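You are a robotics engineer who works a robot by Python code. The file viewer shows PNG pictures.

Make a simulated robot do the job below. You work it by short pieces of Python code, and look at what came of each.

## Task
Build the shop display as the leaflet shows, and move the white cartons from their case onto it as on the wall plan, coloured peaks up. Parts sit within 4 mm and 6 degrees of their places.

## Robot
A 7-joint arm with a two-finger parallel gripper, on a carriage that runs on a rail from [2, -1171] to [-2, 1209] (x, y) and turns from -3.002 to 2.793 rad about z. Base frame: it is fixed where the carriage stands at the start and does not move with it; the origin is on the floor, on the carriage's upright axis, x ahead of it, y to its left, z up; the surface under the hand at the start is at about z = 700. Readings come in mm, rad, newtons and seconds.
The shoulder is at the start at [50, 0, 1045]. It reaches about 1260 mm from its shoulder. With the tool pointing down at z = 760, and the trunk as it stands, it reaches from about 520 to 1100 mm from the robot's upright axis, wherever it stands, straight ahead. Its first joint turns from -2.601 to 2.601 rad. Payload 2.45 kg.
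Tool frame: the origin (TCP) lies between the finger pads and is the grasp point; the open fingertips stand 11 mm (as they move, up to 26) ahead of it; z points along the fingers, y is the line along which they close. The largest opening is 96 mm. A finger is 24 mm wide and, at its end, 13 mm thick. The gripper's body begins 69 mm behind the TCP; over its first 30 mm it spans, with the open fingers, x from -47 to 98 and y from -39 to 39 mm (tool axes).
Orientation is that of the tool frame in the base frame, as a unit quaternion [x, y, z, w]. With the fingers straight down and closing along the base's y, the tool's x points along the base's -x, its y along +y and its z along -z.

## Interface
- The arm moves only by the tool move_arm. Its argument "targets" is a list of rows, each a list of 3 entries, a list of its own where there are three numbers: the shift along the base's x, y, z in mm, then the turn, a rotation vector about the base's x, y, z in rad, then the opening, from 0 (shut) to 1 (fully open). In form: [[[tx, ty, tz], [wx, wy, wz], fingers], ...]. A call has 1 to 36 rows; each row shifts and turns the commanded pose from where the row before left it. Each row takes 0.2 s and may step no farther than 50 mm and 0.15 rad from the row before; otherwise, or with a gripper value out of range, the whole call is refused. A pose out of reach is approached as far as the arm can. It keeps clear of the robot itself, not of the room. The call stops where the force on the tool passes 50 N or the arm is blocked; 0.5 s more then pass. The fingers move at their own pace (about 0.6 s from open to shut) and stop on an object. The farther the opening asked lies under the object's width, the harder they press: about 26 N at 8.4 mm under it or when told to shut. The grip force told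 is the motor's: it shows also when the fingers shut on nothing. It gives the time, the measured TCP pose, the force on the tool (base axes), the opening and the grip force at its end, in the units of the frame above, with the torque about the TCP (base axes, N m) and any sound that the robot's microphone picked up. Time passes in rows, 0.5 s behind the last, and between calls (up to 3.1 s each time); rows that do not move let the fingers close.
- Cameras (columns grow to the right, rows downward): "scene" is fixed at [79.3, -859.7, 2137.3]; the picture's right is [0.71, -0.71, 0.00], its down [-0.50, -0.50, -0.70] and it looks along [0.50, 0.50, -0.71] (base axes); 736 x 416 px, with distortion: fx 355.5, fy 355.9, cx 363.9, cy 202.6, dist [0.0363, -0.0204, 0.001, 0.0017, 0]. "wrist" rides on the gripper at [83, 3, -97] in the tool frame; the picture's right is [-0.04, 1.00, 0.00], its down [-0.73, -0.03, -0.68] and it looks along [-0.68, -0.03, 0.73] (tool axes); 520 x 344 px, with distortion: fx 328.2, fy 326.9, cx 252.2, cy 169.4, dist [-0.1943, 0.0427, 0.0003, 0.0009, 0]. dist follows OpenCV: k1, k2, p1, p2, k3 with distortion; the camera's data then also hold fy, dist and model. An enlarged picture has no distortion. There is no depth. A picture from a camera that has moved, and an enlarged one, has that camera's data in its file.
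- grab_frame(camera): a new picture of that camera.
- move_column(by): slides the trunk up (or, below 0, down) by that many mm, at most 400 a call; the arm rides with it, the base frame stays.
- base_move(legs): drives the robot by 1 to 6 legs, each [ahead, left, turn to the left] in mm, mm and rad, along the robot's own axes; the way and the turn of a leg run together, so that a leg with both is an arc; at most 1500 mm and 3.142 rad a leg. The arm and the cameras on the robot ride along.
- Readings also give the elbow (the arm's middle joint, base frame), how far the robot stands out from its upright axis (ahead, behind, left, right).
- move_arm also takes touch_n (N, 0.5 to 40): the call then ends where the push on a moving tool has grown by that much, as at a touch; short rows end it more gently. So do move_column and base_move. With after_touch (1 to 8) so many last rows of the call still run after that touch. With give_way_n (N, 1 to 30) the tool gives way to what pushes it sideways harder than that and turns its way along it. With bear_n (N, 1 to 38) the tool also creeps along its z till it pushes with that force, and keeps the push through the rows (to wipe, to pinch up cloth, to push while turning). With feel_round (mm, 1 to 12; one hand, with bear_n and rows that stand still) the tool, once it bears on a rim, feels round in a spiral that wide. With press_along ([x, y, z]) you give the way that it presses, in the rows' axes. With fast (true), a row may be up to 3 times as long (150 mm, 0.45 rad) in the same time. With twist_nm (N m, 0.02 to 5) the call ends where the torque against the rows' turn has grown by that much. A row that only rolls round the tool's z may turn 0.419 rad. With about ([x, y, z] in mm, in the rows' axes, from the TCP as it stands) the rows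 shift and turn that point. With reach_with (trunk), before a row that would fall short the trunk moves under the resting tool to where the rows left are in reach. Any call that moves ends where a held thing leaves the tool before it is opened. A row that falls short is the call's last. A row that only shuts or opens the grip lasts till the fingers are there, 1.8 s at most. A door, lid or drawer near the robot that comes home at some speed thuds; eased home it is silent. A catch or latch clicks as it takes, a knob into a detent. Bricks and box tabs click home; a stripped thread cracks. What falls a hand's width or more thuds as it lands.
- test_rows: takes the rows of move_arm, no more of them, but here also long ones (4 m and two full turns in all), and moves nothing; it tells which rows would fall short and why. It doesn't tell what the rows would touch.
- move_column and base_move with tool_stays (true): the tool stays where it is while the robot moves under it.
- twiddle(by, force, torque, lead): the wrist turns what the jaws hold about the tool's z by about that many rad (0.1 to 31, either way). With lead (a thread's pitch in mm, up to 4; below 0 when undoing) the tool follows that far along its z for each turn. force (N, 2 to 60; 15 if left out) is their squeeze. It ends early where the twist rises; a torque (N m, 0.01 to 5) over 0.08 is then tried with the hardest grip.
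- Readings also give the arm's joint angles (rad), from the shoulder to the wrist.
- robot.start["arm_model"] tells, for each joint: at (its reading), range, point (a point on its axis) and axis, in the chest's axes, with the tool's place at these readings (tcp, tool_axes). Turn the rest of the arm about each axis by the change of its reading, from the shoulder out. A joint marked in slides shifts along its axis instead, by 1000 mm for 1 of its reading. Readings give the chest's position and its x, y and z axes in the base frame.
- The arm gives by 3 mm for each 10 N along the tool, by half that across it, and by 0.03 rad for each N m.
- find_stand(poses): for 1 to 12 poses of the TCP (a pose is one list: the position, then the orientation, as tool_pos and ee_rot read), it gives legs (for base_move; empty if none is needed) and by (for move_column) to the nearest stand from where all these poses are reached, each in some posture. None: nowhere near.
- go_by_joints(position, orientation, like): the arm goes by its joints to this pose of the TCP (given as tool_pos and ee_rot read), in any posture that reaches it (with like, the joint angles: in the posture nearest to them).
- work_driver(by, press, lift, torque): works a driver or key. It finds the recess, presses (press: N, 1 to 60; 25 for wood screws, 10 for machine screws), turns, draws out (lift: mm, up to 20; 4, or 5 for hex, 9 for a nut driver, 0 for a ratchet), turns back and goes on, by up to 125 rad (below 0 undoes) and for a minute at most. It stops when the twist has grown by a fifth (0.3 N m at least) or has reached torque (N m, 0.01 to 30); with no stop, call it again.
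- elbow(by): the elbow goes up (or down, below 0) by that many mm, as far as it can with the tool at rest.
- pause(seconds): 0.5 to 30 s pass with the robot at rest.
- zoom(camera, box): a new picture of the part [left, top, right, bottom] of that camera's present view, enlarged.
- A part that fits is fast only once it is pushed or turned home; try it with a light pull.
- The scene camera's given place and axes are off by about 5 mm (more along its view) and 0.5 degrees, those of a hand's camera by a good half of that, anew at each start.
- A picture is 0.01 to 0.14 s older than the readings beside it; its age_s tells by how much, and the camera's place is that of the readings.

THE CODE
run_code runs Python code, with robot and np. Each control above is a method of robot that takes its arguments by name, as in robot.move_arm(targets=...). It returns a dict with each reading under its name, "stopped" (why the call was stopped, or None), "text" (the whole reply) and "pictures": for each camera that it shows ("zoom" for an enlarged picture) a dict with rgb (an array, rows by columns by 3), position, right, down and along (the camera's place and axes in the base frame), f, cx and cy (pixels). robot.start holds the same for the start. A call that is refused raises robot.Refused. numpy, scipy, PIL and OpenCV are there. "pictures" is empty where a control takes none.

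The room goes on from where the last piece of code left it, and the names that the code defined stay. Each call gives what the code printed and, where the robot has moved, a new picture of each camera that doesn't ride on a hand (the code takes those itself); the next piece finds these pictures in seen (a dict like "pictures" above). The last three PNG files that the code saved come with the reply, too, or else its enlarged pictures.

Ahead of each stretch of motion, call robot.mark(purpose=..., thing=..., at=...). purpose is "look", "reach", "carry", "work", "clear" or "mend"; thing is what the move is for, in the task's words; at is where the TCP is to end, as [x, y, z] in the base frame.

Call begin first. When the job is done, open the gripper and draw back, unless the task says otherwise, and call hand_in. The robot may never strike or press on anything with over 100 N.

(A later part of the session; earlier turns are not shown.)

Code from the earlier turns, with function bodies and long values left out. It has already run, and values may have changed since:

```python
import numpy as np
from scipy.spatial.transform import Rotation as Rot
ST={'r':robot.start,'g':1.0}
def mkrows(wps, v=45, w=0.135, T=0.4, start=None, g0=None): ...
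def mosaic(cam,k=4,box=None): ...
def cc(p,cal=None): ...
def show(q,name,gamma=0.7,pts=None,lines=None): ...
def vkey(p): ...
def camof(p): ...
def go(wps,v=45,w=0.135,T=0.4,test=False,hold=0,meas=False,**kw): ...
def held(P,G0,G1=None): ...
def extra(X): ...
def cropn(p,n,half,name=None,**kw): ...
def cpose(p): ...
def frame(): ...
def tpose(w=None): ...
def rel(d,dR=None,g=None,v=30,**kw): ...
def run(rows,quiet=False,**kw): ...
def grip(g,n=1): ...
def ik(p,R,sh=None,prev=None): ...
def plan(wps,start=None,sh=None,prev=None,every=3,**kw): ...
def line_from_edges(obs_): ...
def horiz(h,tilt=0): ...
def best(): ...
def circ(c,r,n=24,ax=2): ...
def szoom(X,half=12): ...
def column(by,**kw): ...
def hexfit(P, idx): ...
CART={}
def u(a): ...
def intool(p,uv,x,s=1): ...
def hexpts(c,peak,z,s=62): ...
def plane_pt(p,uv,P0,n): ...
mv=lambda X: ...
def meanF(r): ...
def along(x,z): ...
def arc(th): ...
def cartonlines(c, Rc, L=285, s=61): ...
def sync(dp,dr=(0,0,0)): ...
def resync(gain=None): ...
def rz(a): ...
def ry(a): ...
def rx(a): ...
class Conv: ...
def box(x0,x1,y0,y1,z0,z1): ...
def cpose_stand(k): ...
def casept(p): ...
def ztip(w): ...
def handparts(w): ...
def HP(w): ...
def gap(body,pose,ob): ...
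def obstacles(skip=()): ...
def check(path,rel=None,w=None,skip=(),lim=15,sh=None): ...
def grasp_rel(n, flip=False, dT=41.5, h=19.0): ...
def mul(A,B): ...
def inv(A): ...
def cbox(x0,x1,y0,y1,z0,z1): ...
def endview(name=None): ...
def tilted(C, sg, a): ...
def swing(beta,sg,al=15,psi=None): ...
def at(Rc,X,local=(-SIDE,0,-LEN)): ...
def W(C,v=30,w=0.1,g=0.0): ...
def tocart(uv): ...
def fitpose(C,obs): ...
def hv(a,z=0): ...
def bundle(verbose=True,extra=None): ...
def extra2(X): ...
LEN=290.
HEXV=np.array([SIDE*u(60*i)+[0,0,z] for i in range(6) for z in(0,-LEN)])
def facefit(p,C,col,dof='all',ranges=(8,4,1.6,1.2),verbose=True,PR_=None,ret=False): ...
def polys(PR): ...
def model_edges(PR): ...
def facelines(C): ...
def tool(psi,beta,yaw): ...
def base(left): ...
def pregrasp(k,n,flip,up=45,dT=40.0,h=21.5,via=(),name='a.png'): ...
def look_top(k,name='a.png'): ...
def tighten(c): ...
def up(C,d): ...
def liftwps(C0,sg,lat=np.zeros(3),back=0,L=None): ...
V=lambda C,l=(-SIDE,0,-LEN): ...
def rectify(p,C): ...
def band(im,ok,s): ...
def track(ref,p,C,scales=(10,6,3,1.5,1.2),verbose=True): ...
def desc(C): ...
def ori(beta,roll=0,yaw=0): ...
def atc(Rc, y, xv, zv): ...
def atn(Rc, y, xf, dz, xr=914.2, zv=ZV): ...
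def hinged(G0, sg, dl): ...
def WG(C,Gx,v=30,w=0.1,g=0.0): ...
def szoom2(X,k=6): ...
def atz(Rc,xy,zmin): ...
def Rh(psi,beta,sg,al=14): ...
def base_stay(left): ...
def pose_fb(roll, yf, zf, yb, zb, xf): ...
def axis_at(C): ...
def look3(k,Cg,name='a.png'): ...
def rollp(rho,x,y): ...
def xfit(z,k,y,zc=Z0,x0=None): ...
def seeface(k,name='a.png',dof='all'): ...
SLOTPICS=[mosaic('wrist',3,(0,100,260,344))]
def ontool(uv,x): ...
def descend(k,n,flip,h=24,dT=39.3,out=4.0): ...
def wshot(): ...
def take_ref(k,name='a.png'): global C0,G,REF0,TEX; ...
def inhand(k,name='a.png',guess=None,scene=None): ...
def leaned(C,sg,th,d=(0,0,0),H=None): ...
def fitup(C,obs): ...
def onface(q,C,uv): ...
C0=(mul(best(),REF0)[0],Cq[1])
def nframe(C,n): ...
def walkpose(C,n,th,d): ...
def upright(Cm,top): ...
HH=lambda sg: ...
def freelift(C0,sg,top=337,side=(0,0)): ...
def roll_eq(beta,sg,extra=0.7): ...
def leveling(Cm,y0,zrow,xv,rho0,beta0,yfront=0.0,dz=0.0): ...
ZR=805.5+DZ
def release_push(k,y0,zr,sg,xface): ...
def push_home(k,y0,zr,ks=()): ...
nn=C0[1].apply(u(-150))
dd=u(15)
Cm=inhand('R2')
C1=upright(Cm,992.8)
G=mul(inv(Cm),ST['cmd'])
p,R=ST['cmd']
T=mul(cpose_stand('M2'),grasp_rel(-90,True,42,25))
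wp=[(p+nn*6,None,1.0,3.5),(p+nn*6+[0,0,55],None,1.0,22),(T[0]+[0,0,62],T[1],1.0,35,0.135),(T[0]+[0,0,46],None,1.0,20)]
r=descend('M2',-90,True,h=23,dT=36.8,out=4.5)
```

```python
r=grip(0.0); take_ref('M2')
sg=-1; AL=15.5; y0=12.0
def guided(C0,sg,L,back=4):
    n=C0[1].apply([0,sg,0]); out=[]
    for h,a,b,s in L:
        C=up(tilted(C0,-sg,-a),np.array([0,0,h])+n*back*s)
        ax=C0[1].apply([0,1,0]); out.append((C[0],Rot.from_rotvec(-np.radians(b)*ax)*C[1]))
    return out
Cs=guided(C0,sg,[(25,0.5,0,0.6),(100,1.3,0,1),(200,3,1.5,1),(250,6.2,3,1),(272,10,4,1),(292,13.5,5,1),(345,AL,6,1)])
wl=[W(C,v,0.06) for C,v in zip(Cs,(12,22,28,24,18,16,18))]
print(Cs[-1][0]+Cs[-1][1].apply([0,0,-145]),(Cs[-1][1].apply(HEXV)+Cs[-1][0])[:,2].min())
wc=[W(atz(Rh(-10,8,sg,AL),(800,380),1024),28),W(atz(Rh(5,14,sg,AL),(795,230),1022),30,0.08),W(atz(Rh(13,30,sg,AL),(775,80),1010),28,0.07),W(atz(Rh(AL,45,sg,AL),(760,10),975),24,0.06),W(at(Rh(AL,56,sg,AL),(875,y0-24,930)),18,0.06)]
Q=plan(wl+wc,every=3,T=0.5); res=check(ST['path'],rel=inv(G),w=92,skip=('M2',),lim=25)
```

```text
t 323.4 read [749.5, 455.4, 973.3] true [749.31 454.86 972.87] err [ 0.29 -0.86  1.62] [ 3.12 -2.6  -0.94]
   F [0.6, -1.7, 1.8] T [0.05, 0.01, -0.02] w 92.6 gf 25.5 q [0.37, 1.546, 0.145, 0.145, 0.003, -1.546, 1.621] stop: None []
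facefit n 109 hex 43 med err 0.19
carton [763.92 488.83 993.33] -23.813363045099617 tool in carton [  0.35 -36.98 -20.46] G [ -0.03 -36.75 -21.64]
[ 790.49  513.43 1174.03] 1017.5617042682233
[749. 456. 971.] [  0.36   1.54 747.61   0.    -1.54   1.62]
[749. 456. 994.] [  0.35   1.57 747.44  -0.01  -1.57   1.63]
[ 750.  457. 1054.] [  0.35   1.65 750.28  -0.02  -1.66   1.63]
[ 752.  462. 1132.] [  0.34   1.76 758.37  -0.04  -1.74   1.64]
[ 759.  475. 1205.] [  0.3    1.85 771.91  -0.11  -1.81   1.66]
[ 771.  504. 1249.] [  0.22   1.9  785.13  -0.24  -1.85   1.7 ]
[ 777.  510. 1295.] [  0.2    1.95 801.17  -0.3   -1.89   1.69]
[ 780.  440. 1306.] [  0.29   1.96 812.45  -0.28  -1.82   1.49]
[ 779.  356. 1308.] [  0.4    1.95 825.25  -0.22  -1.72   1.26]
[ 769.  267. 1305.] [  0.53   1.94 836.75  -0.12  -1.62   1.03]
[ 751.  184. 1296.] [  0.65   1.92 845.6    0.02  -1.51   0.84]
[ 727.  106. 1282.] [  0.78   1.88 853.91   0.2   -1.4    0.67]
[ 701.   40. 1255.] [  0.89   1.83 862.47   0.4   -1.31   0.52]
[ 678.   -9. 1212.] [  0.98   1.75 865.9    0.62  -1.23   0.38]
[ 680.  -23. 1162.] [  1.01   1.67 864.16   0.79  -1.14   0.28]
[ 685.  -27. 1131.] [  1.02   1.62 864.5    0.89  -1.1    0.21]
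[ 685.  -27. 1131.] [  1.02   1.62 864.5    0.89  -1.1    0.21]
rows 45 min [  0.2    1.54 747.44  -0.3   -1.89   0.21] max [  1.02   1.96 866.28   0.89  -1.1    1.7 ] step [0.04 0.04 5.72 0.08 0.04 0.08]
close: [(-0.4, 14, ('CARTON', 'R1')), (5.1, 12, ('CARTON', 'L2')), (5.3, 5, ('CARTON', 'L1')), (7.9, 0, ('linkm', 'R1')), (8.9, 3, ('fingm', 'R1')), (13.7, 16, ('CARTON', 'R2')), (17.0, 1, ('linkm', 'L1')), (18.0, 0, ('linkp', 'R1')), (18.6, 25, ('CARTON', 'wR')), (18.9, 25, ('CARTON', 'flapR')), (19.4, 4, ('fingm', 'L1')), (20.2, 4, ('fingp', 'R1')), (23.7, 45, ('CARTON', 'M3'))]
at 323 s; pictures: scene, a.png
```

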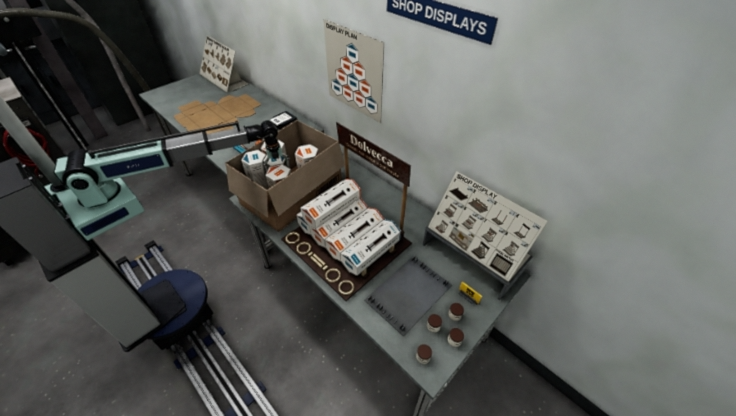

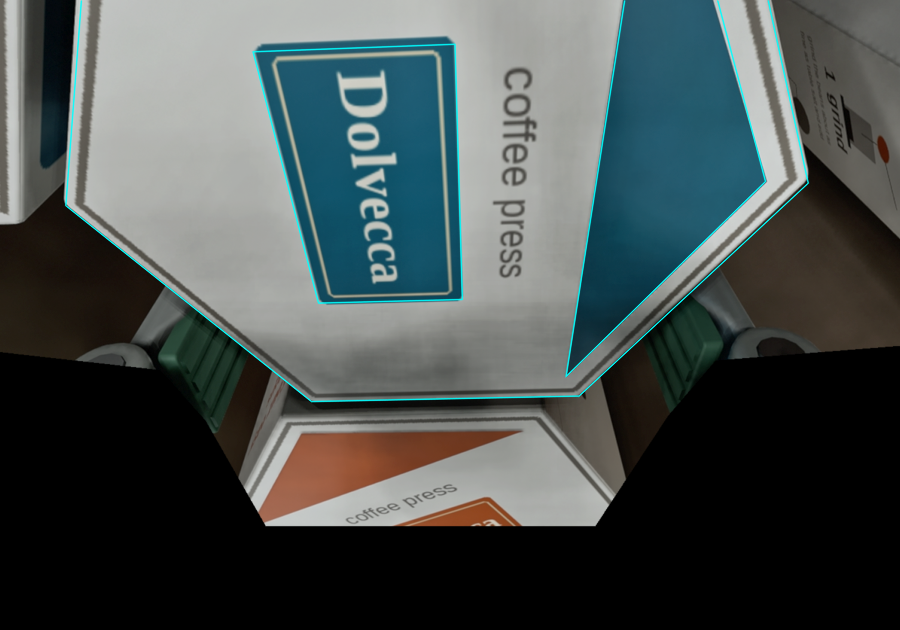

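```python
robot.mark(purpose='carry',thing='blue carton to the second row, middle groove',at=[650.,-28.,898.])
r=go(wl,T=0.5)
Cm=inhand('M2'); zm=(Cm[1].apply(HEXV)+Cm[0])[:,2].min(); print('zmin',zm)
assert r['gripper_width']>87 and zm>1008 and ST['ncc']>0.8
wc[-1]=W(at(Rh(AL,56,sg,AL),(875,y0-27,936)),18,0.06)
r=go(wc,T=0.6)
Cm=inhand('M2',scene='b.png')
```

```text
t 328.0 read [777.3, 516.9, 1301.5] true [ 776.52  517.24 1300.87] err [-0.64  0.6  -1.15] [3.04 1.94 0.39]
   F [-0.1, -0.1, -5.1] T [0.01, 0.08, 0.0] w 92.0 gf 24.7 q [0.201, 1.957, 0.171, 0.173, -0.3, -1.904, 1.698] stop: None []
track ncc 0.990 n 18554
in hand: shift [-0.02  0.02 -0.12] rot [0.21 0.   0.02] w 92.0 tool [  0.36 -37.08 -20.2 ]
  face [ 792.35  555.09 1310.99] yaw -93.8 beta 16.4 roll 69.2 far vertex [ 730.52  498.05 1026.62] near vertex [ 735.9   579.95 1304.76]
zmin 1015.5270257553152
t 334.3 read [686.6, -31.8, 1137.1] true [ 684.78  -31.62 1136.38] err [-0.2  -1.32 -0.39] [-0.89 11.63 -0.92]
   F [-0.4, -0.1, -5.1] T [-0.19, 0.48, -0.03] w 91.0 gf 22.3 q [1.03, 1.627, 0.204, 0.204, 0.874, -1.11, 0.229] stop: None []
track ncc 0.995 n 18462
in hand: shift [ 0.15  0.41 -0.13] rot [1.97 0.52 1.28] w 91.0 tool [ -0.46 -38.07 -19.03]
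  face [ 666.76    6.64 1141.96] yaw -1.1 beta 56.1 roll 10.5 far vertex [873.14  -8.71 929.55] near vertex [ 632.54   -4.04 1091.38]
at 334 s; pictures: scene, a.png, b.png
```

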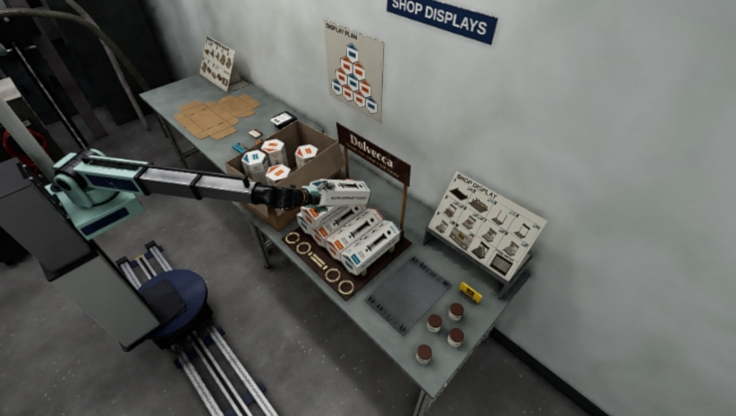

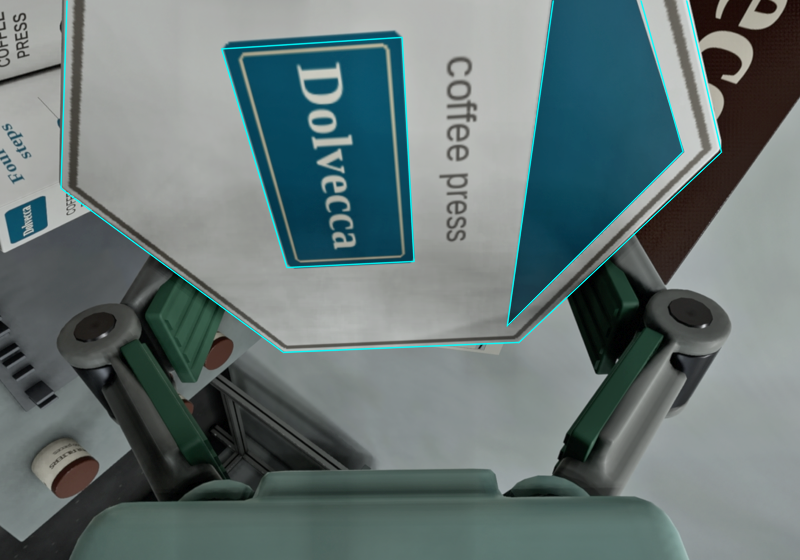

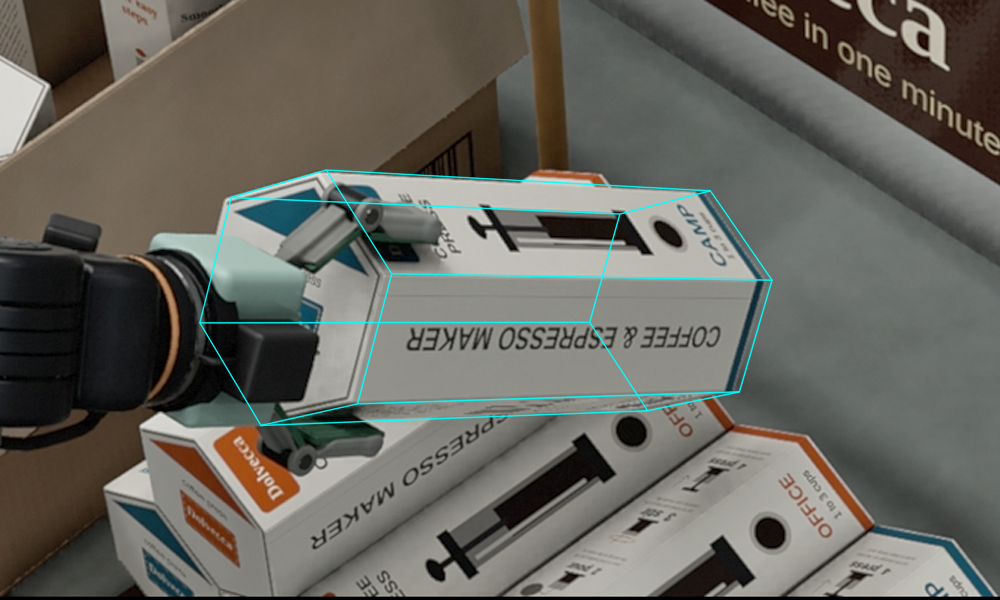

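```python
G=mul(inv(Cm),ST['cmd'])
wp=[W(atc(ori(67,roll_eq(67,sg),-0.5),y0-11,895,915),17,0.06),W(atc(ori(76,roll_eq(76,sg)),y0-10,912,885),16,0.055),W(atc(ori(77,roll_eq(77,sg),0.5),y0-7,916,858),11,0.05)]
Q=plan(wp,every=0,T=0.5); res=check(ST['path'],rel=inv(G),w=91,skip=('M2',),lim=20)
r=go(wp,T=0.5)
Cm=inhand('M2',scene='b.png'); print(V(Cm,(0,0,-LEN)))
```

```text
rows 14 min [  1.02   1.36 854.81   0.89  -1.1   -0.19] max [  1.07   1.62 868.86   1.45  -1.02   0.22] step [0.01 0.03 3.59 0.07 0.02 0.05]
close: [(7.7, 14, ('CARTON', 'M3')), (12.4, 14, ('CARTON', 'M1')), (15.8, 14, ('CARTON', 'M4'))]
t 337.4 read [667.9, -35.4, 982.8] true [666.61 -33.56 981.61] err [-0.63  0.77  0.37] [ 3.21  7.98 -0.22]
   F [-0.2, 0.3, -5.6] T [-0.17, 0.57, -0.01] w 91.0 gf 21.3 q [1.084, 1.365, 0.206, 0.206, 1.443, -1.026, -0.18] stop: None []
track ncc 0.991 n 18396
in hand: shift [0.01 0.33 0.33] rot [3.   0.52 1.67] w 91.0 tool [ -0.59 -38.34 -18.81]
  face [647.3    3.29 983.6 ] yaw 1.6 beta 77.1 roll 4.7 far vertex [916.19   5.62 858.54] near vertex [633.63  -2.16 923.37]
[929.85  11.07 918.77]
at 337 s; pictures: scene, a.png, b.png
```

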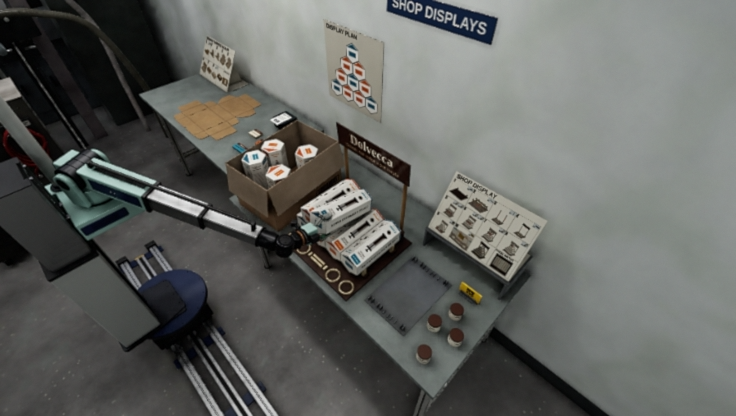

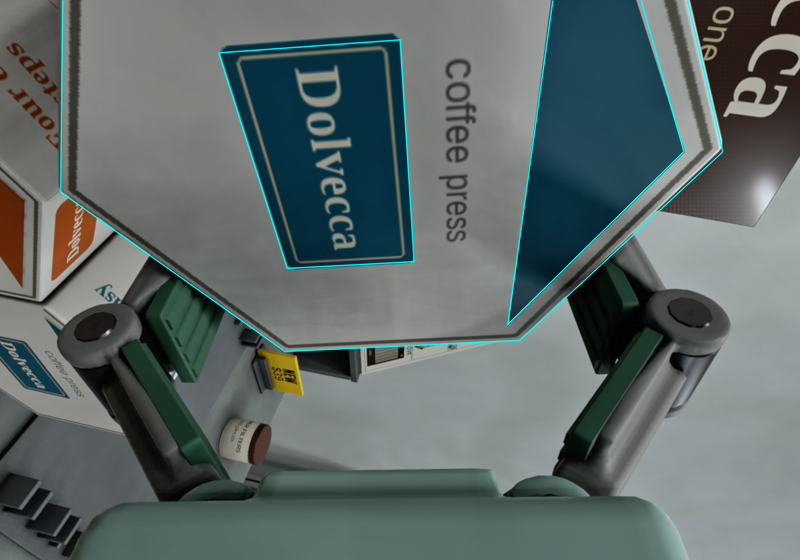

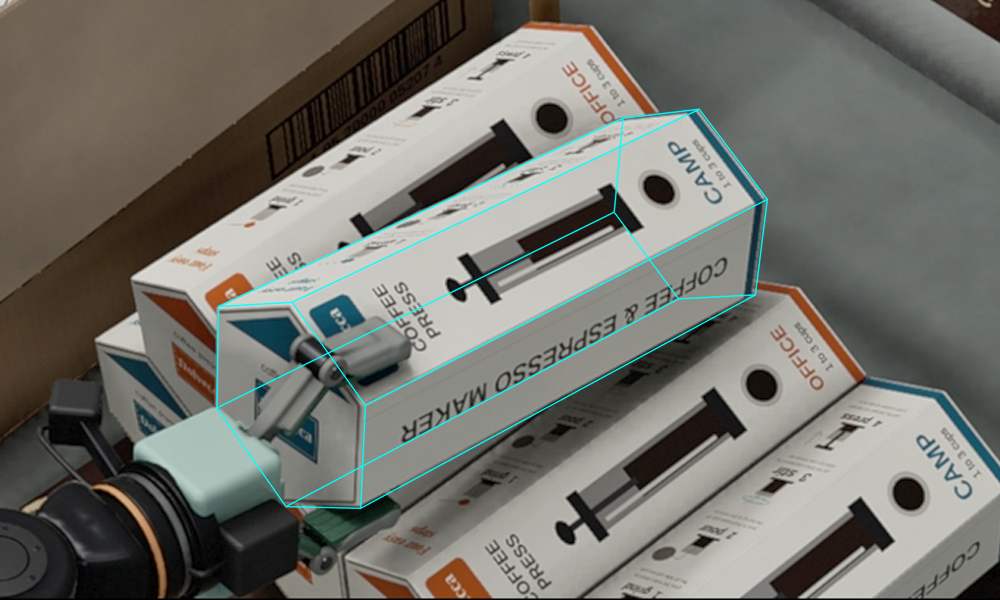

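```python
def landlevel(y0,zrow,xv,rho0,beta0,yfront=0.0):
    base_=zrow-62-1.0; out=[]
    for s,rs,yb,yo in ((0.1,0.8,1,-0.8),(0.35,0.45,1,-0.5),(0.65,0.15,0.9,-0.3),(0.88,0.0,0.4,0),(1,0,0,0)):
        be=beta0+(90-beta0)*s; rho=rho0*rs; Rc=ori(be,rho,-np.degrees(yfront*yb/LEN))
        zc=base_+71.6*np.cos(np.radians(30-abs(rho)))*np.sin(np.radians(be))-1.0
        p,_=atc(Rc,y0+yo*np.sign(-yfront),xv,0); p[2]+=zc-V((p,Rc),(0,0,-LEN))[2]; out.append((p,Rc))
    pf=out[-1][0]; out[-1]=(np.array([pf[0],y0,zrow-1.8]),ori(89.9))
    return out
G=mul(inv(Cm),ST['cmd']); yaw_,be_,ro_=desc(Cm)
Cs=landlevel(y0-0.8,ZR,917,ro_,be_,-7)
wp=[W(C,v,0.05) for C,v in zip(Cs,(10,13,13,9,4))]
Q=plan(wp,every=0,T=0.4); res=check(ST['path'],rel=inv(G),w=91,skip=('M2',),lim=15)
r=go(wp,T=0.4,hold=2); print(meanF(r))
Cm=inhand('M2',scene='b.png'); print(axis_at(Cm))
```

```text
face [647.3    3.29 983.6 ] yaw 1.6 beta 77.1 roll 4.7 far vertex [916.19   5.62 858.54] near vertex [633.63  -2.16 923.37]
rows 12 min [  1.07   1.21 868.95   1.45  -1.08  -0.4 ] max [  1.09   1.36 884.59   1.79  -1.02  -0.19] step [0.01 0.02 2.83 0.06 0.01 0.03]
close: [(-2.8, 5, ('CARTON', 'M1')), (-1.9, 12, ('CARTON', 'M4')), (1.4, 3, ('CARTON', 'M3')), (9.0, 6, ('fingm', 'M1'))]
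t 340.2 read [647.1, -28.7, 896.3] true [646.66 -26.87 894.44] err [-0.28  0.11 -0.47] [ 3.16  2.49 -1.97]
   F [0.7, -2.1, 0.8] T [-0.07, 0.14, 0.03] w 90.5 gf 21.8 q [1.101, 1.21, 0.213, 0.213, 1.785, -1.08, -0.391] stop: None []
['mean force: [0.83, -1.15, -0.3]']
track ncc 0.990 n 18498
in hand: shift [0.01 0.31 0.24] rot [3.11 0.5  1.71] w 90.5 tool [ -0.62 -38.35 -18.64]
  face [628.29  10.85 895.8 ] yaw -0.0 beta 90.1 roll 0.0 far vertex [918.35  10.56 834.06] near vertex [628.35  10.8  833.8 ]
[array([ 10.8, 895.9]), array([ 10.6, 896.1])]
at 340 s; pictures: scene, a.png, b.png
```

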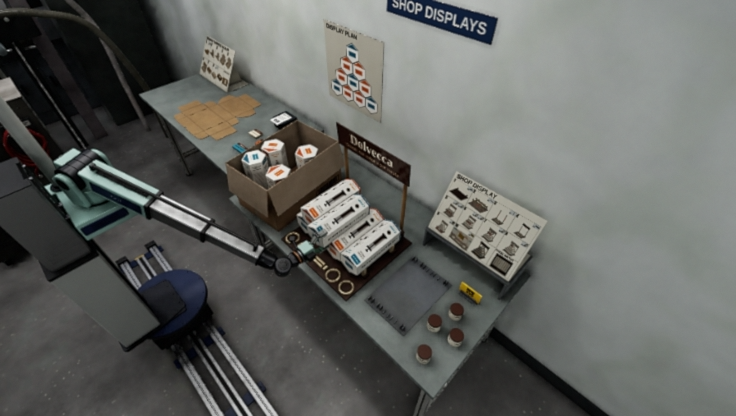

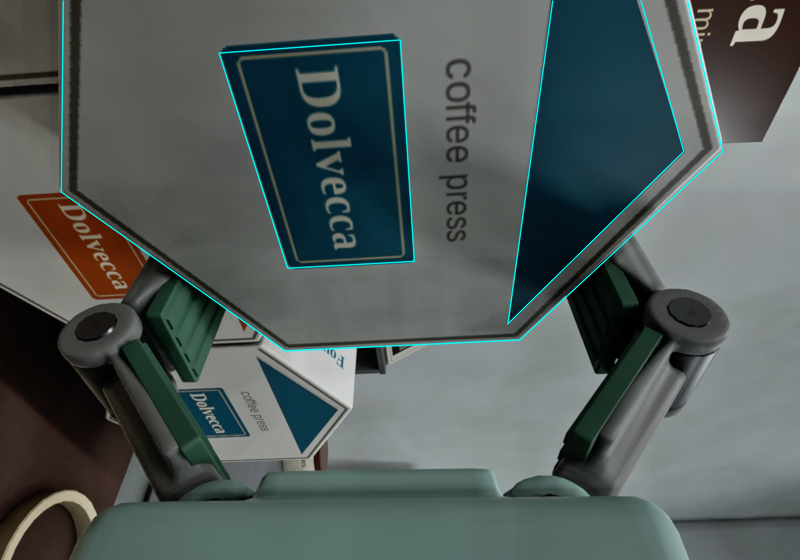

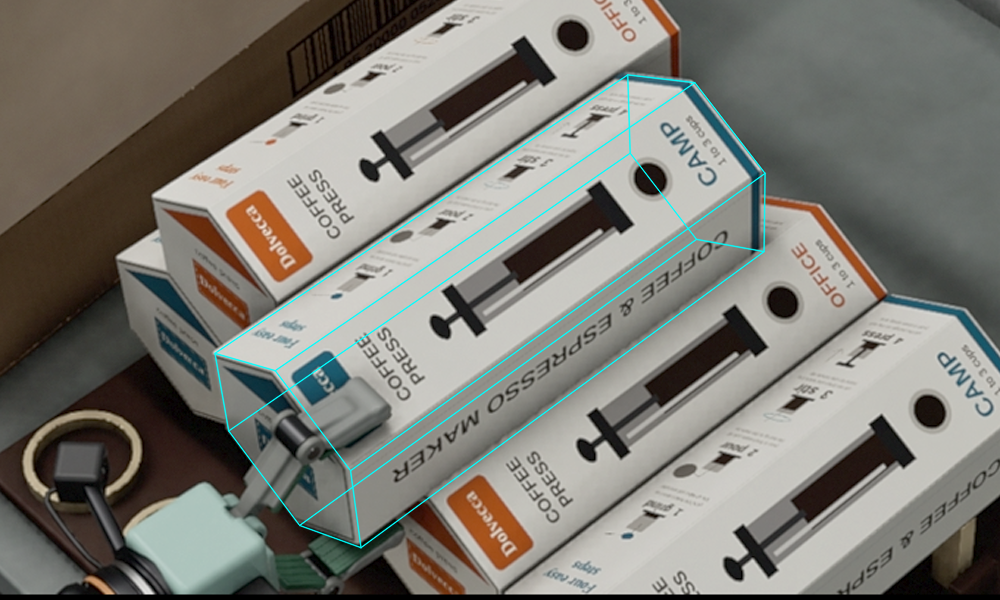

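```python
Cq,Tm=release_push('M2',y0,ZR,sg,627.5)
assert abs(Cq[0][1]-y0)<3 and abs(Cq[0][2]-ZR)<3.5
SLOTPICS.append(mosaic('wrist',3,(0,100,260,344)))
Cq=push_home('M2',y0,ZR)
```

```text
rows 10 min [  1.09   1.19 838.48   1.74  -1.17  -0.42] max [  1.15   1.21 886.9    1.79  -1.08  -0.39] step [0.02 0.   8.89 0.02 0.02 0.01]
close: [(0.8, 0, ('fingp', 'M2')), (4.2, 0, ('fingm', 'M2'))]
t 342.9 read [593.9, 12.4, 895.7] true [593.53  12.65 894.91] err [-0.97  0.65 -0.04] [3.68 3.5  2.59]
   F [-0.1, -0.4, -0.1] T [-0.02, 0.02, -0.01] w 39.9 gf 0.1 q [1.145, 1.19, 0.188, 0.188, 1.738, -1.166, -0.41] stop: None []
facefit n 96 hex 38 med err 0.19
facefit n 94 hex 37 med err 0.11
  face [628.03  11.3  896.38] yaw -1.9 beta 89.4 roll -0.2 far vertex [917.25   2.19 831.51] near vertex [627.42  11.57 834.38]
tool [593.53  12.65 894.91] face - tool [34.5  -1.35  1.47]
t 344.8 read [648.2, 13.0, 895.0] true [647.65  12.14 895.23] err [-2.37  0.14  0.28] [3.71 2.2  0.39]
   F [-2.5, 0.3, 0.6] T [0.01, -0.06, -0.01] w 39.9 gf 0.3 q [1.084, 1.201, 0.201, 0.201, 1.763, -1.11, -0.41] stop: None []
facefit n 84 hex 36 med err 0.28
facefit n 85 hex 36 med err 0.11
  face [673.32  10.64 896.97] yaw -1.6 beta 90.1 roll -0.3 far vertex [963.3    2.65 835.36] near vertex [673.42  10.95 834.98]
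tool [647.65  12.14 895.23] face - tool [25.67 -1.5   1.74]
at 345 s; pictures: scene, a.png, b.png
```

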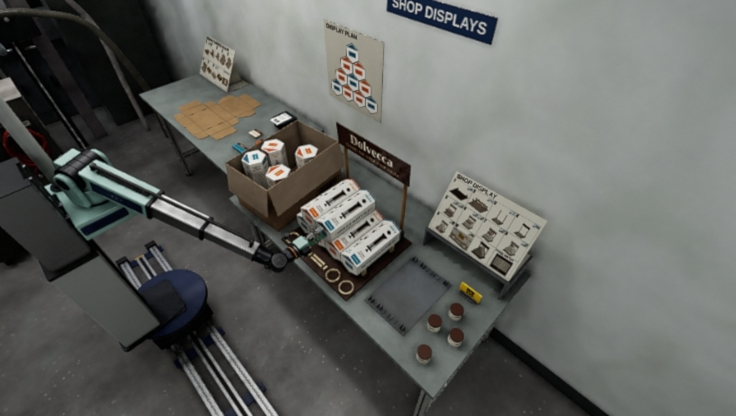

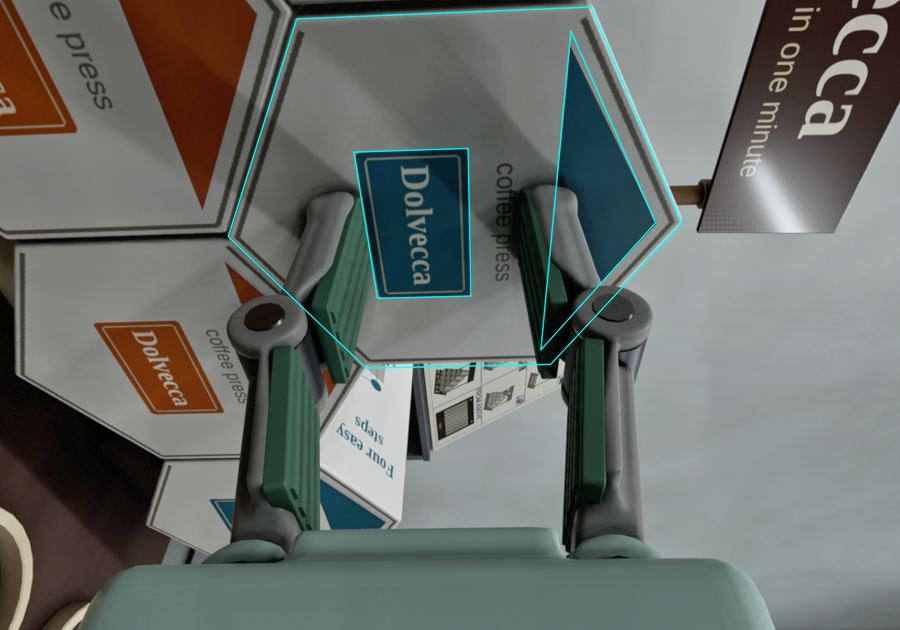

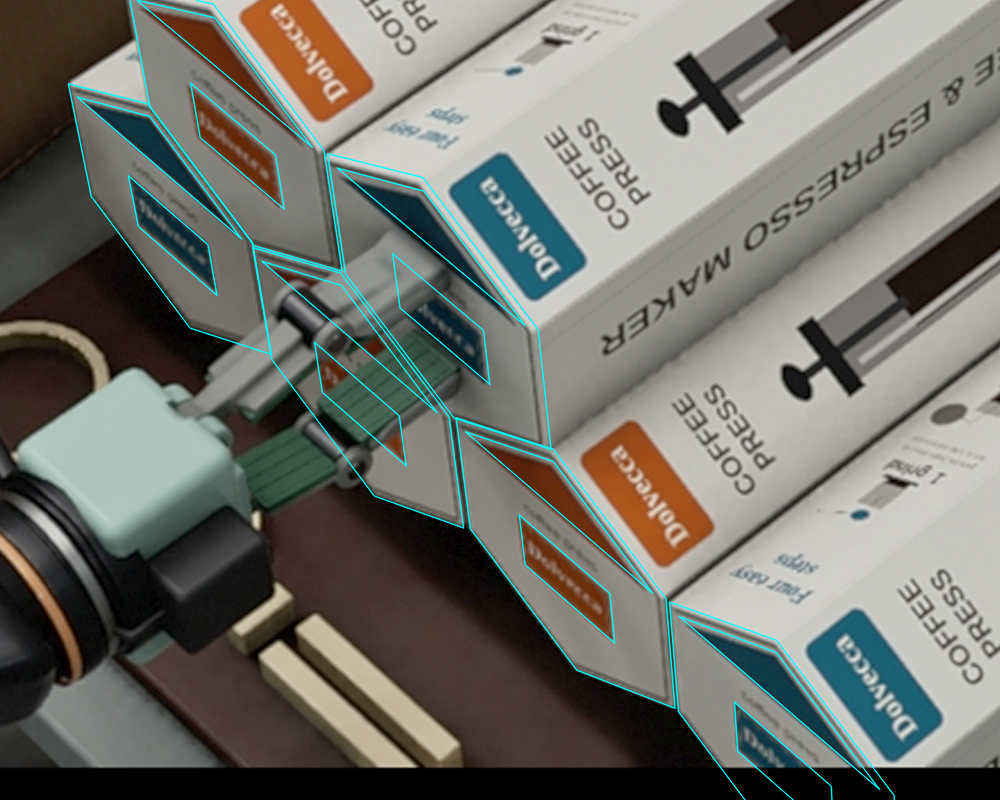

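```python
def goto_pick(k,n,flip,via,dT=42,h=23,up_=46):
    resync(0.4)
    T=mul(cpose_stand(k),grasp_rel(n,flip,dT,h)); print(T[0])
    robot.mark(purpose='reach',thing={'o':'orange','b':'blue'}[CART[k]['col']]+' carton in the case',at=list(map(float,T[0])))
    p,R=ST['cmd']
    wp=[(p+[-32,0,6],None,0.42,22)]+via+[(T[0]+[-8,-12,95],T[1],1.0),(T[0]+[0,0,up_],None,1.0,25)]
    Q=plan(wp,every=0); res=check(ST['path'][2:],lim=20)
    assert min(v[0] for v in res.values())>3 and len(ST['path'])<=37
    r=go(wp); resync(0.4)
    return look_top(k)
q=goto_pick('R2',-90,True,[(np.array([622,40,1020]),tool(0,58,-72),0.75),(np.array([745,240,1095]),tool(0,15,-8),1.0)])
```

```text
resync [-2.1   0.57  0.16] [3.85 2.1  1.19]
[929.13 460.69 970.3 ]
rows 30 min [  0.28   1.2  783.06   0.    -1.64  -1.44] max [  1.1    1.69 917.29   1.77  -1.07  -0.13] step [ 0.05  0.06 16.28  0.16  0.04  0.1 ]
close: [(11.9, 28, ('fingm', 'R2')), (11.9, 28, ('fingp', 'R2')), (18.7, 0, ('fingm', 'M4')), (19.1, 0, ('fingp', 'M2')), (19.6, 0, ('fingm', 'M2'))]
t 351.2 read [929.9, 459.6, 1017.5] true [ 929.41  461.53 1017.43] err [0.28 0.84 1.13] [ 1.28 -1.52 -1.42]
   F [0.6, 0.8, 0.2] T [0.01, 0.0, 0.02] w 94.7 gf 0.1 q [0.295, 1.6, 0.229, 0.229, 0.0, -1.599, -1.435] stop: None []
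resync [ 0.52 -0.13  1.16] [ 0.64 -0.76 -2.13]
facefit n 88 hex 37 med err 0.23
facefit n 87 hex 37 med err 0.12
R2 flat [3.71 1.76 0.  ] -0.09771755016509898 free z [ 4.03  2.47 -0.76]
at 351 s; pictures: scene, a.png
```

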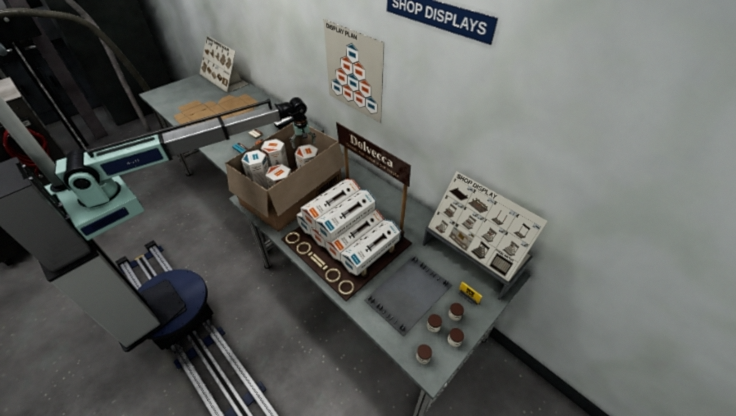

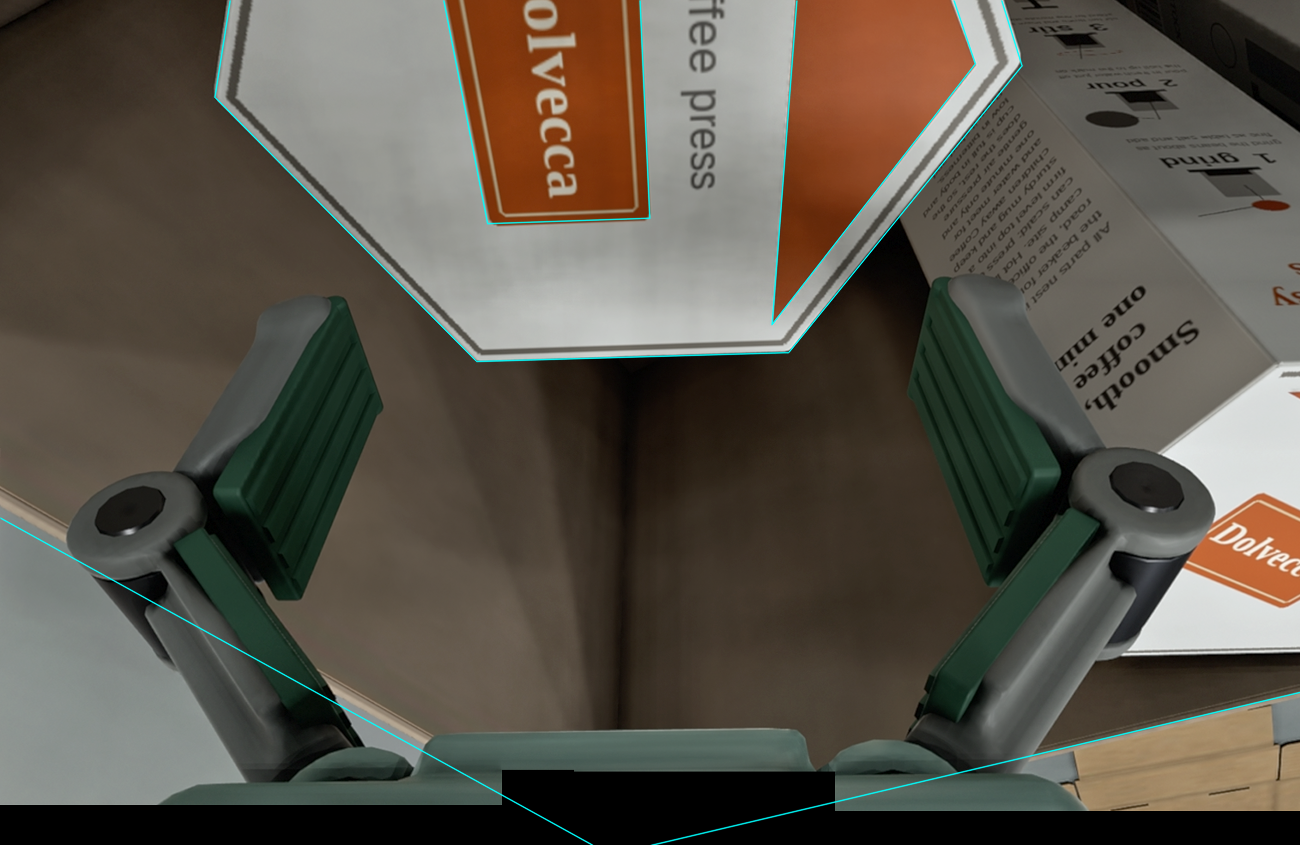

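```python
CART['R2']['c']=CART['R2']['c']+[0.3,0.6]
r=descend('R2',-90,True,h=23,dT=37.0,out=4.5)
assert not r['stopped']
r=grip(0.0); take_ref('R2')
sg=-1; AL=15.5; y0=-97.3
def freelift(C0,sg,top=340,side=(0,0)):
    nn=C0[1].apply([0,sg,0]); s=np.r_[side,0]; H=np.array([0,sg*27.,-10.])
    Cs=[leaned(C0,sg,th,d,H) for th,d in ((4,[0,0,4.5]),(8,[0,0,8]),(12,[0,0,11.5]),(AL,[0,0,17]),(AL,[0,0,45]),(AL,s*0.5+[0,0,200]),(AL,s+[0,0,top]))]
    return Cs,[W(C,v,w_) for C,v,w_ in zip(Cs,(8,10,10,12,20,30,30),(0.04,0.045,0.045,0.04,0.05,0.1,0.1))]
Cs,wl=freelift(C0,sg,338,(-15,-5))
print(Cs[-1][0]+Cs[-1][1].apply([0,0,-145]),(Cs[-1][1].apply(HEXV)+Cs[-1][0])[:,2].min())
wc=[W(atz(Rh(110,0,sg,AL),(850,320),1026),30,0.11),W(atz(Rh(60,6,sg,AL),(800,150),1022),30,0.11),W(atz(Rh(25,24,sg,AL),(775,-20),1010),30,0.1),W(atz(Rh(AL,43,sg,AL),(760,-100),975),24,0.07),W(at(Rh(AL,56,sg,AL),(875,y0-27,936)),18,0.06)]
Q=plan(wl+wc,every=4,T=0.5); res=check(ST['path'],rel=inv(G),w=92,skip=('R2',),lim=25)
```

```text
t 354.0 read [933.2, 457.3, 969.5] true [932.57 458.56 969.57] err [ 1.47  1.   -0.07] [ 0.77 -0.92  0.07]
   F [0.5, 0.7, 0.0] T [0.0, 0.02, 0.0] w 94.7 gf 0.0 q [0.297, 1.548, 0.23, 0.23, 0.0, -1.548, -1.436] stop: None []
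facefit n 108 hex 43 med err 0.17
carton [916.85 423.51 993.83] tool: along n 38.4 side -0.2 depth 24.3
t 355.1 read [933.1, 457.8, 969.8] true [932.48 459.04 969.92] err [1.38 1.48 0.28] [ 0.8   0.5  -0.62]
   F [-1.2, 1.3, 2.0] T [0.0, 0.02, -0.02] w 91.6 gf 26.1 q [0.297, 1.548, 0.23, 0.23, 0.0, -1.55, -1.436] stop: None []
facefit n 109 hex 43 med err 0.18
carton [917.38 424.7  993.18] 156.0208077190036 tool in carton [  0.15 -37.51 -23.26] G [  0.94 -36.52 -23.42]
[ 917.18  452.67 1183.75] 1029.6788840405147
[931. 458. 970.] [  0.29   1.55 920.04   0.    -1.55  -1.44]
[932. 459. 977.] [  0.31   1.55 917.19   0.11  -1.54  -1.46]
[932. 460. 996.] [  0.34   1.57 914.31   0.26  -1.55  -1.5 ]
[ 929.  459. 1096.] [  0.35   1.68 916.13   0.27  -1.65  -1.47]
[ 923.  457. 1213.] [  0.35   1.8  930.97   0.28  -1.78  -1.44]
[ 911.  443. 1308.] [  0.37   1.9  947.81   0.28  -1.86  -1.36]
[ 877.  372. 1308.] [  0.45   1.91 922.85   0.25  -1.78  -1.04]
[ 844.  295. 1307.] [  0.54   1.91 911.76   0.2   -1.72  -0.71]
[ 817.  205. 1306.] [  0.63   1.91 924.93   0.17  -1.67  -0.38]
[ 786.  111. 1301.] [  0.73   1.89 945.86   0.18  -1.62  -0.06]
[ 748.    7. 1287.] [  0.85   1.86 966.35   0.29  -1.52   0.19]
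[ 710.  -75. 1254.] [  0.96   1.8  971.67   0.45  -1.39   0.32]
[ 680. -127. 1201.] [  1.05   1.72 964.16   0.68  -1.24   0.29]
[ 687. -139. 1140.] [  1.08   1.62 962.72   0.9   -1.15   0.19]
[ 687. -139. 1137.] [  1.08   1.62 962.94   0.91  -1.15   0.18]
rows 53 min [  0.29   1.55 911.33   0.    -1.86  -1.5 ] max [  1.08   1.91 975.84   0.91  -1.15   0.32] step [0.03 0.03 6.83 0.06 0.04 0.08]
close: [(10.5, 8, ('CARTON', 'wR')), (13.9, 8, ('CARTON', 'flapR'))]
at 355 s; pictures: scene, a.png
```

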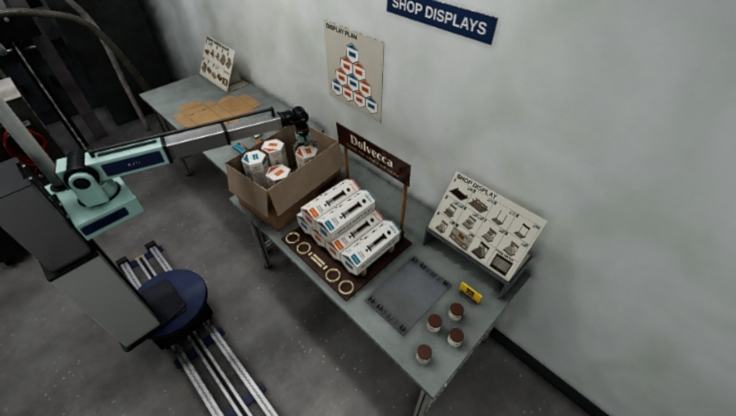

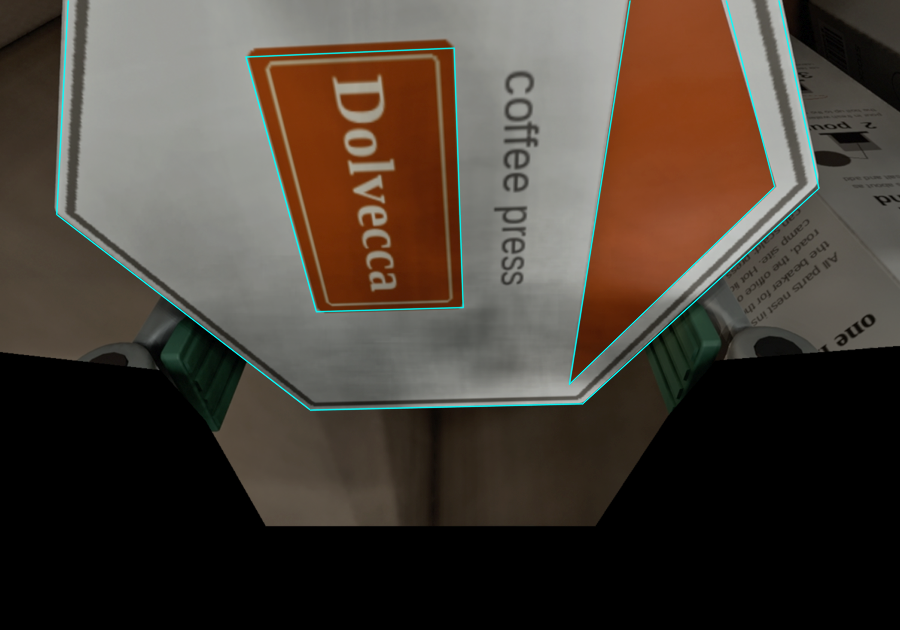

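```python
robot.mark(purpose='carry',thing='orange carton to the second row, right groove',at=[650.,-136.,898.])
r=go(wl,T=0.5)
Cm=inhand('R2'); zm=(Cm[1].apply(HEXV)+Cm[0])[:,2].min(); print('zmin',zm)
assert r['gripper_width']>87 and zm>1012 and ST['ncc']>0.8
Q=plan(wc,every=0,T=0.6); assert len(ST['path'])<=37
r=go(wc,T=0.6)
Cm=inhand('R2',scene='b.png')
```

```text
t 359.8 read [919.0, 456.0, 1309.0] true [ 917.71  456.46 1307.78] err [ 0.29  0.93 -2.89] [-4.39  0.16 -1.53]
   F [0.4, 0.2, -4.6] T [0.04, -0.02, -0.03] w 91.4 gf 23.8 q [0.367, 1.902, 0.248, 0.248, 0.279, -1.873, -1.417] stop: None []
track ncc 0.989 n 18557
in hand: shift [ 0.05 -1.11  1.28] rot [ 3.58 -0.03  0.02] w 91.4 tool [  0.08 -37.86 -22.21]
  face [ 901.16  417.98 1323.19] yaw 65.6 beta 11.7 roll 90.4 far vertex [ 982.18  446.48 1039.35] near vertex [ 957.78  392.73 1323.28]
zmin 1028.2941137117482
rows 35 min [  0.36   1.62 911.03   0.16  -1.87  -1.42] max [  1.08   1.92 974.65   0.91  -1.15   0.32] step [0.03 0.03 6.96 0.06 0.04 0.09]
t 367.3 read [687.5, -139.4, 1137.2] true [ 686.55 -140.25 1135.17] err [-0.44 -0.95 -1.41] [-3.92  5.5  -1.54]
   F [0.0, -0.8, -4.0] T [-0.2, 0.42, 0.02] w 88.5 gf 23.4 q [1.087, 1.62, 0.251, 0.251, 0.902, -1.147, 0.183] stop: None []
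track ncc 0.993 n 18210
in hand: shift [-0.17  1.58 -0.12] rot [5.17 1.46 2.92] w 88.5 tool [ -1.17 -41.   -19.53]
  face [ 665.66 -100.07 1142.67] yaw 2.8 beta 54.8 roll 10.1 far vertex [ 867.64 -101.17  925.54] near vertex [ 631.01 -112.6  1092.8 ]
at 367 s; pictures: scene, a.png, b.png
```

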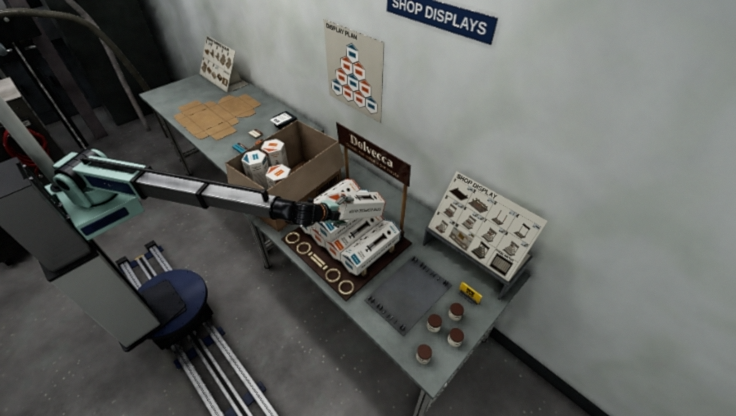

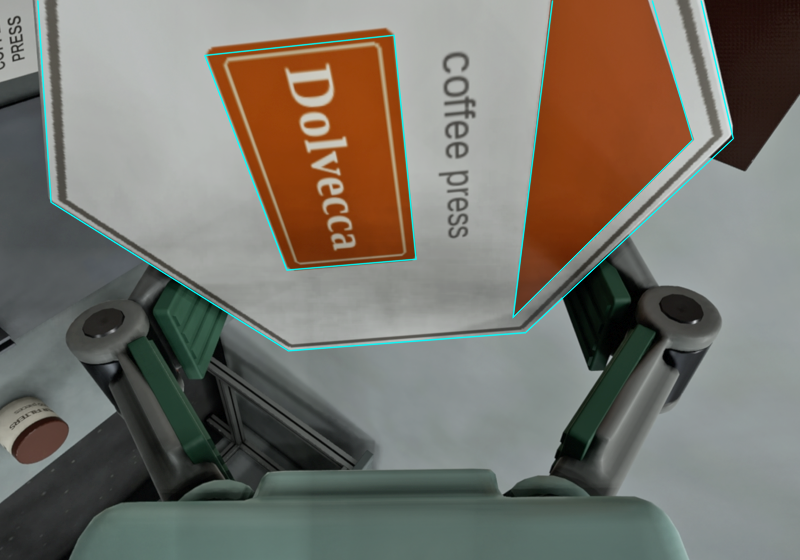

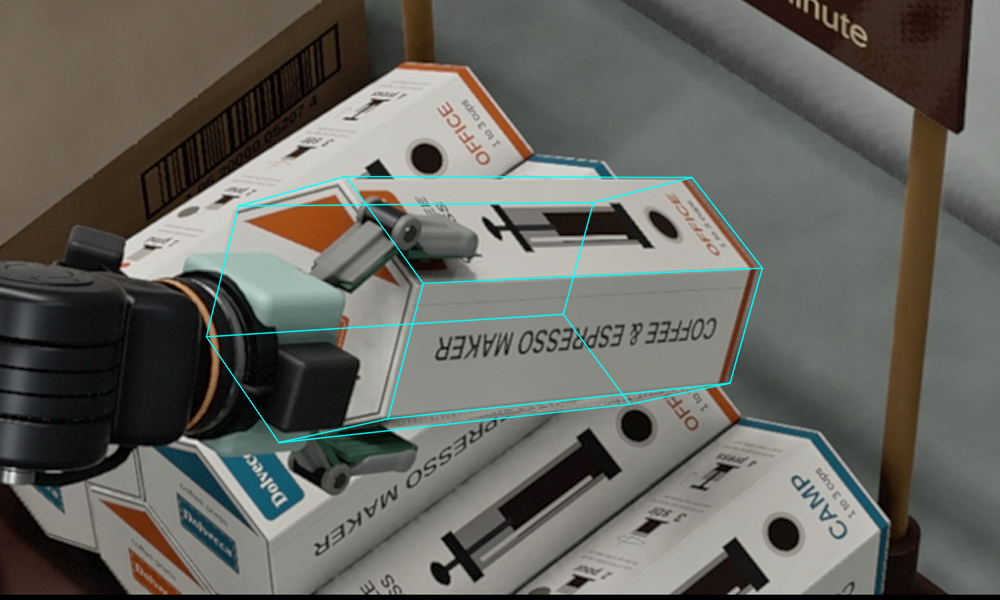

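```python
G=mul(inv(Cm),ST['cmd'])
re_=lambda b: roll_eq(b,sg,-0.7)
print(re_(54.8),re_(67),re_(77))
wp=[W(atc(ori(60,re_(60),0.5),y0-10,880,928),12,0.05),W(atc(ori(68,re_(68),-0.3),y0-13,897,913),17,0.06),W(atc(ori(76,re_(76)),y0-11,912,885),16,0.055),W(atc(ori(77,re_(77),0.3),y0-7,916,858),11,0.05)]
Q=plan(wp,every=0,T=0.5); res=check(ST['path'],rel=inv(G),w=89,skip=('R2',),lim=20)
r=go(wp,T=0.5)
Cm=inhand('R2',scene='b.png'); print(V(Cm,(0,0,-LEN)))
```

```text
11.983210414960807 8.13220493083732 5.444714752785757
rows 14 min [  1.08   1.38 946.47   0.91  -1.15  -0.17] max [  1.12   1.62 962.13   1.47  -1.02   0.18] step [0.01 0.03 3.65 0.07 0.03 0.04]
close: [(7.5, 14, ('CARTON', 'M2')), (12.0, 14, ('CARTON', 'L3')), (16.5, 14, ('CARTON', 'M1'))]
t 370.5 read [669.8, -146.0, 981.1] true [ 667.87 -146.6   982.02] err [-0.11 -0.33  0.54] [ 3.04  3.45 -5.54]
   F [0.5, 0.6, -3.7] T [-0.18, 0.6, 0.0] w 88.5 gf 22.9 q [1.131, 1.377, 0.248, 0.248, 1.461, -1.011, -0.166] stop: None []
track ncc 0.991 n 18171
in hand: shift [-0.22  1.68  0.  ] rot [5.45 1.48 3.03] w 88.5 tool [ -1.2  -41.2  -19.44]
  face [ 648.68 -105.32  983.39] yaw 0.5 beta 77.0 roll 5.3 far vertex [ 917.41 -108.76  858.02] near vertex [ 634.84 -111.12  923.23]
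[ 931.24 -102.96  918.18]
at 371 s; pictures: scene, a.png, b.png
```

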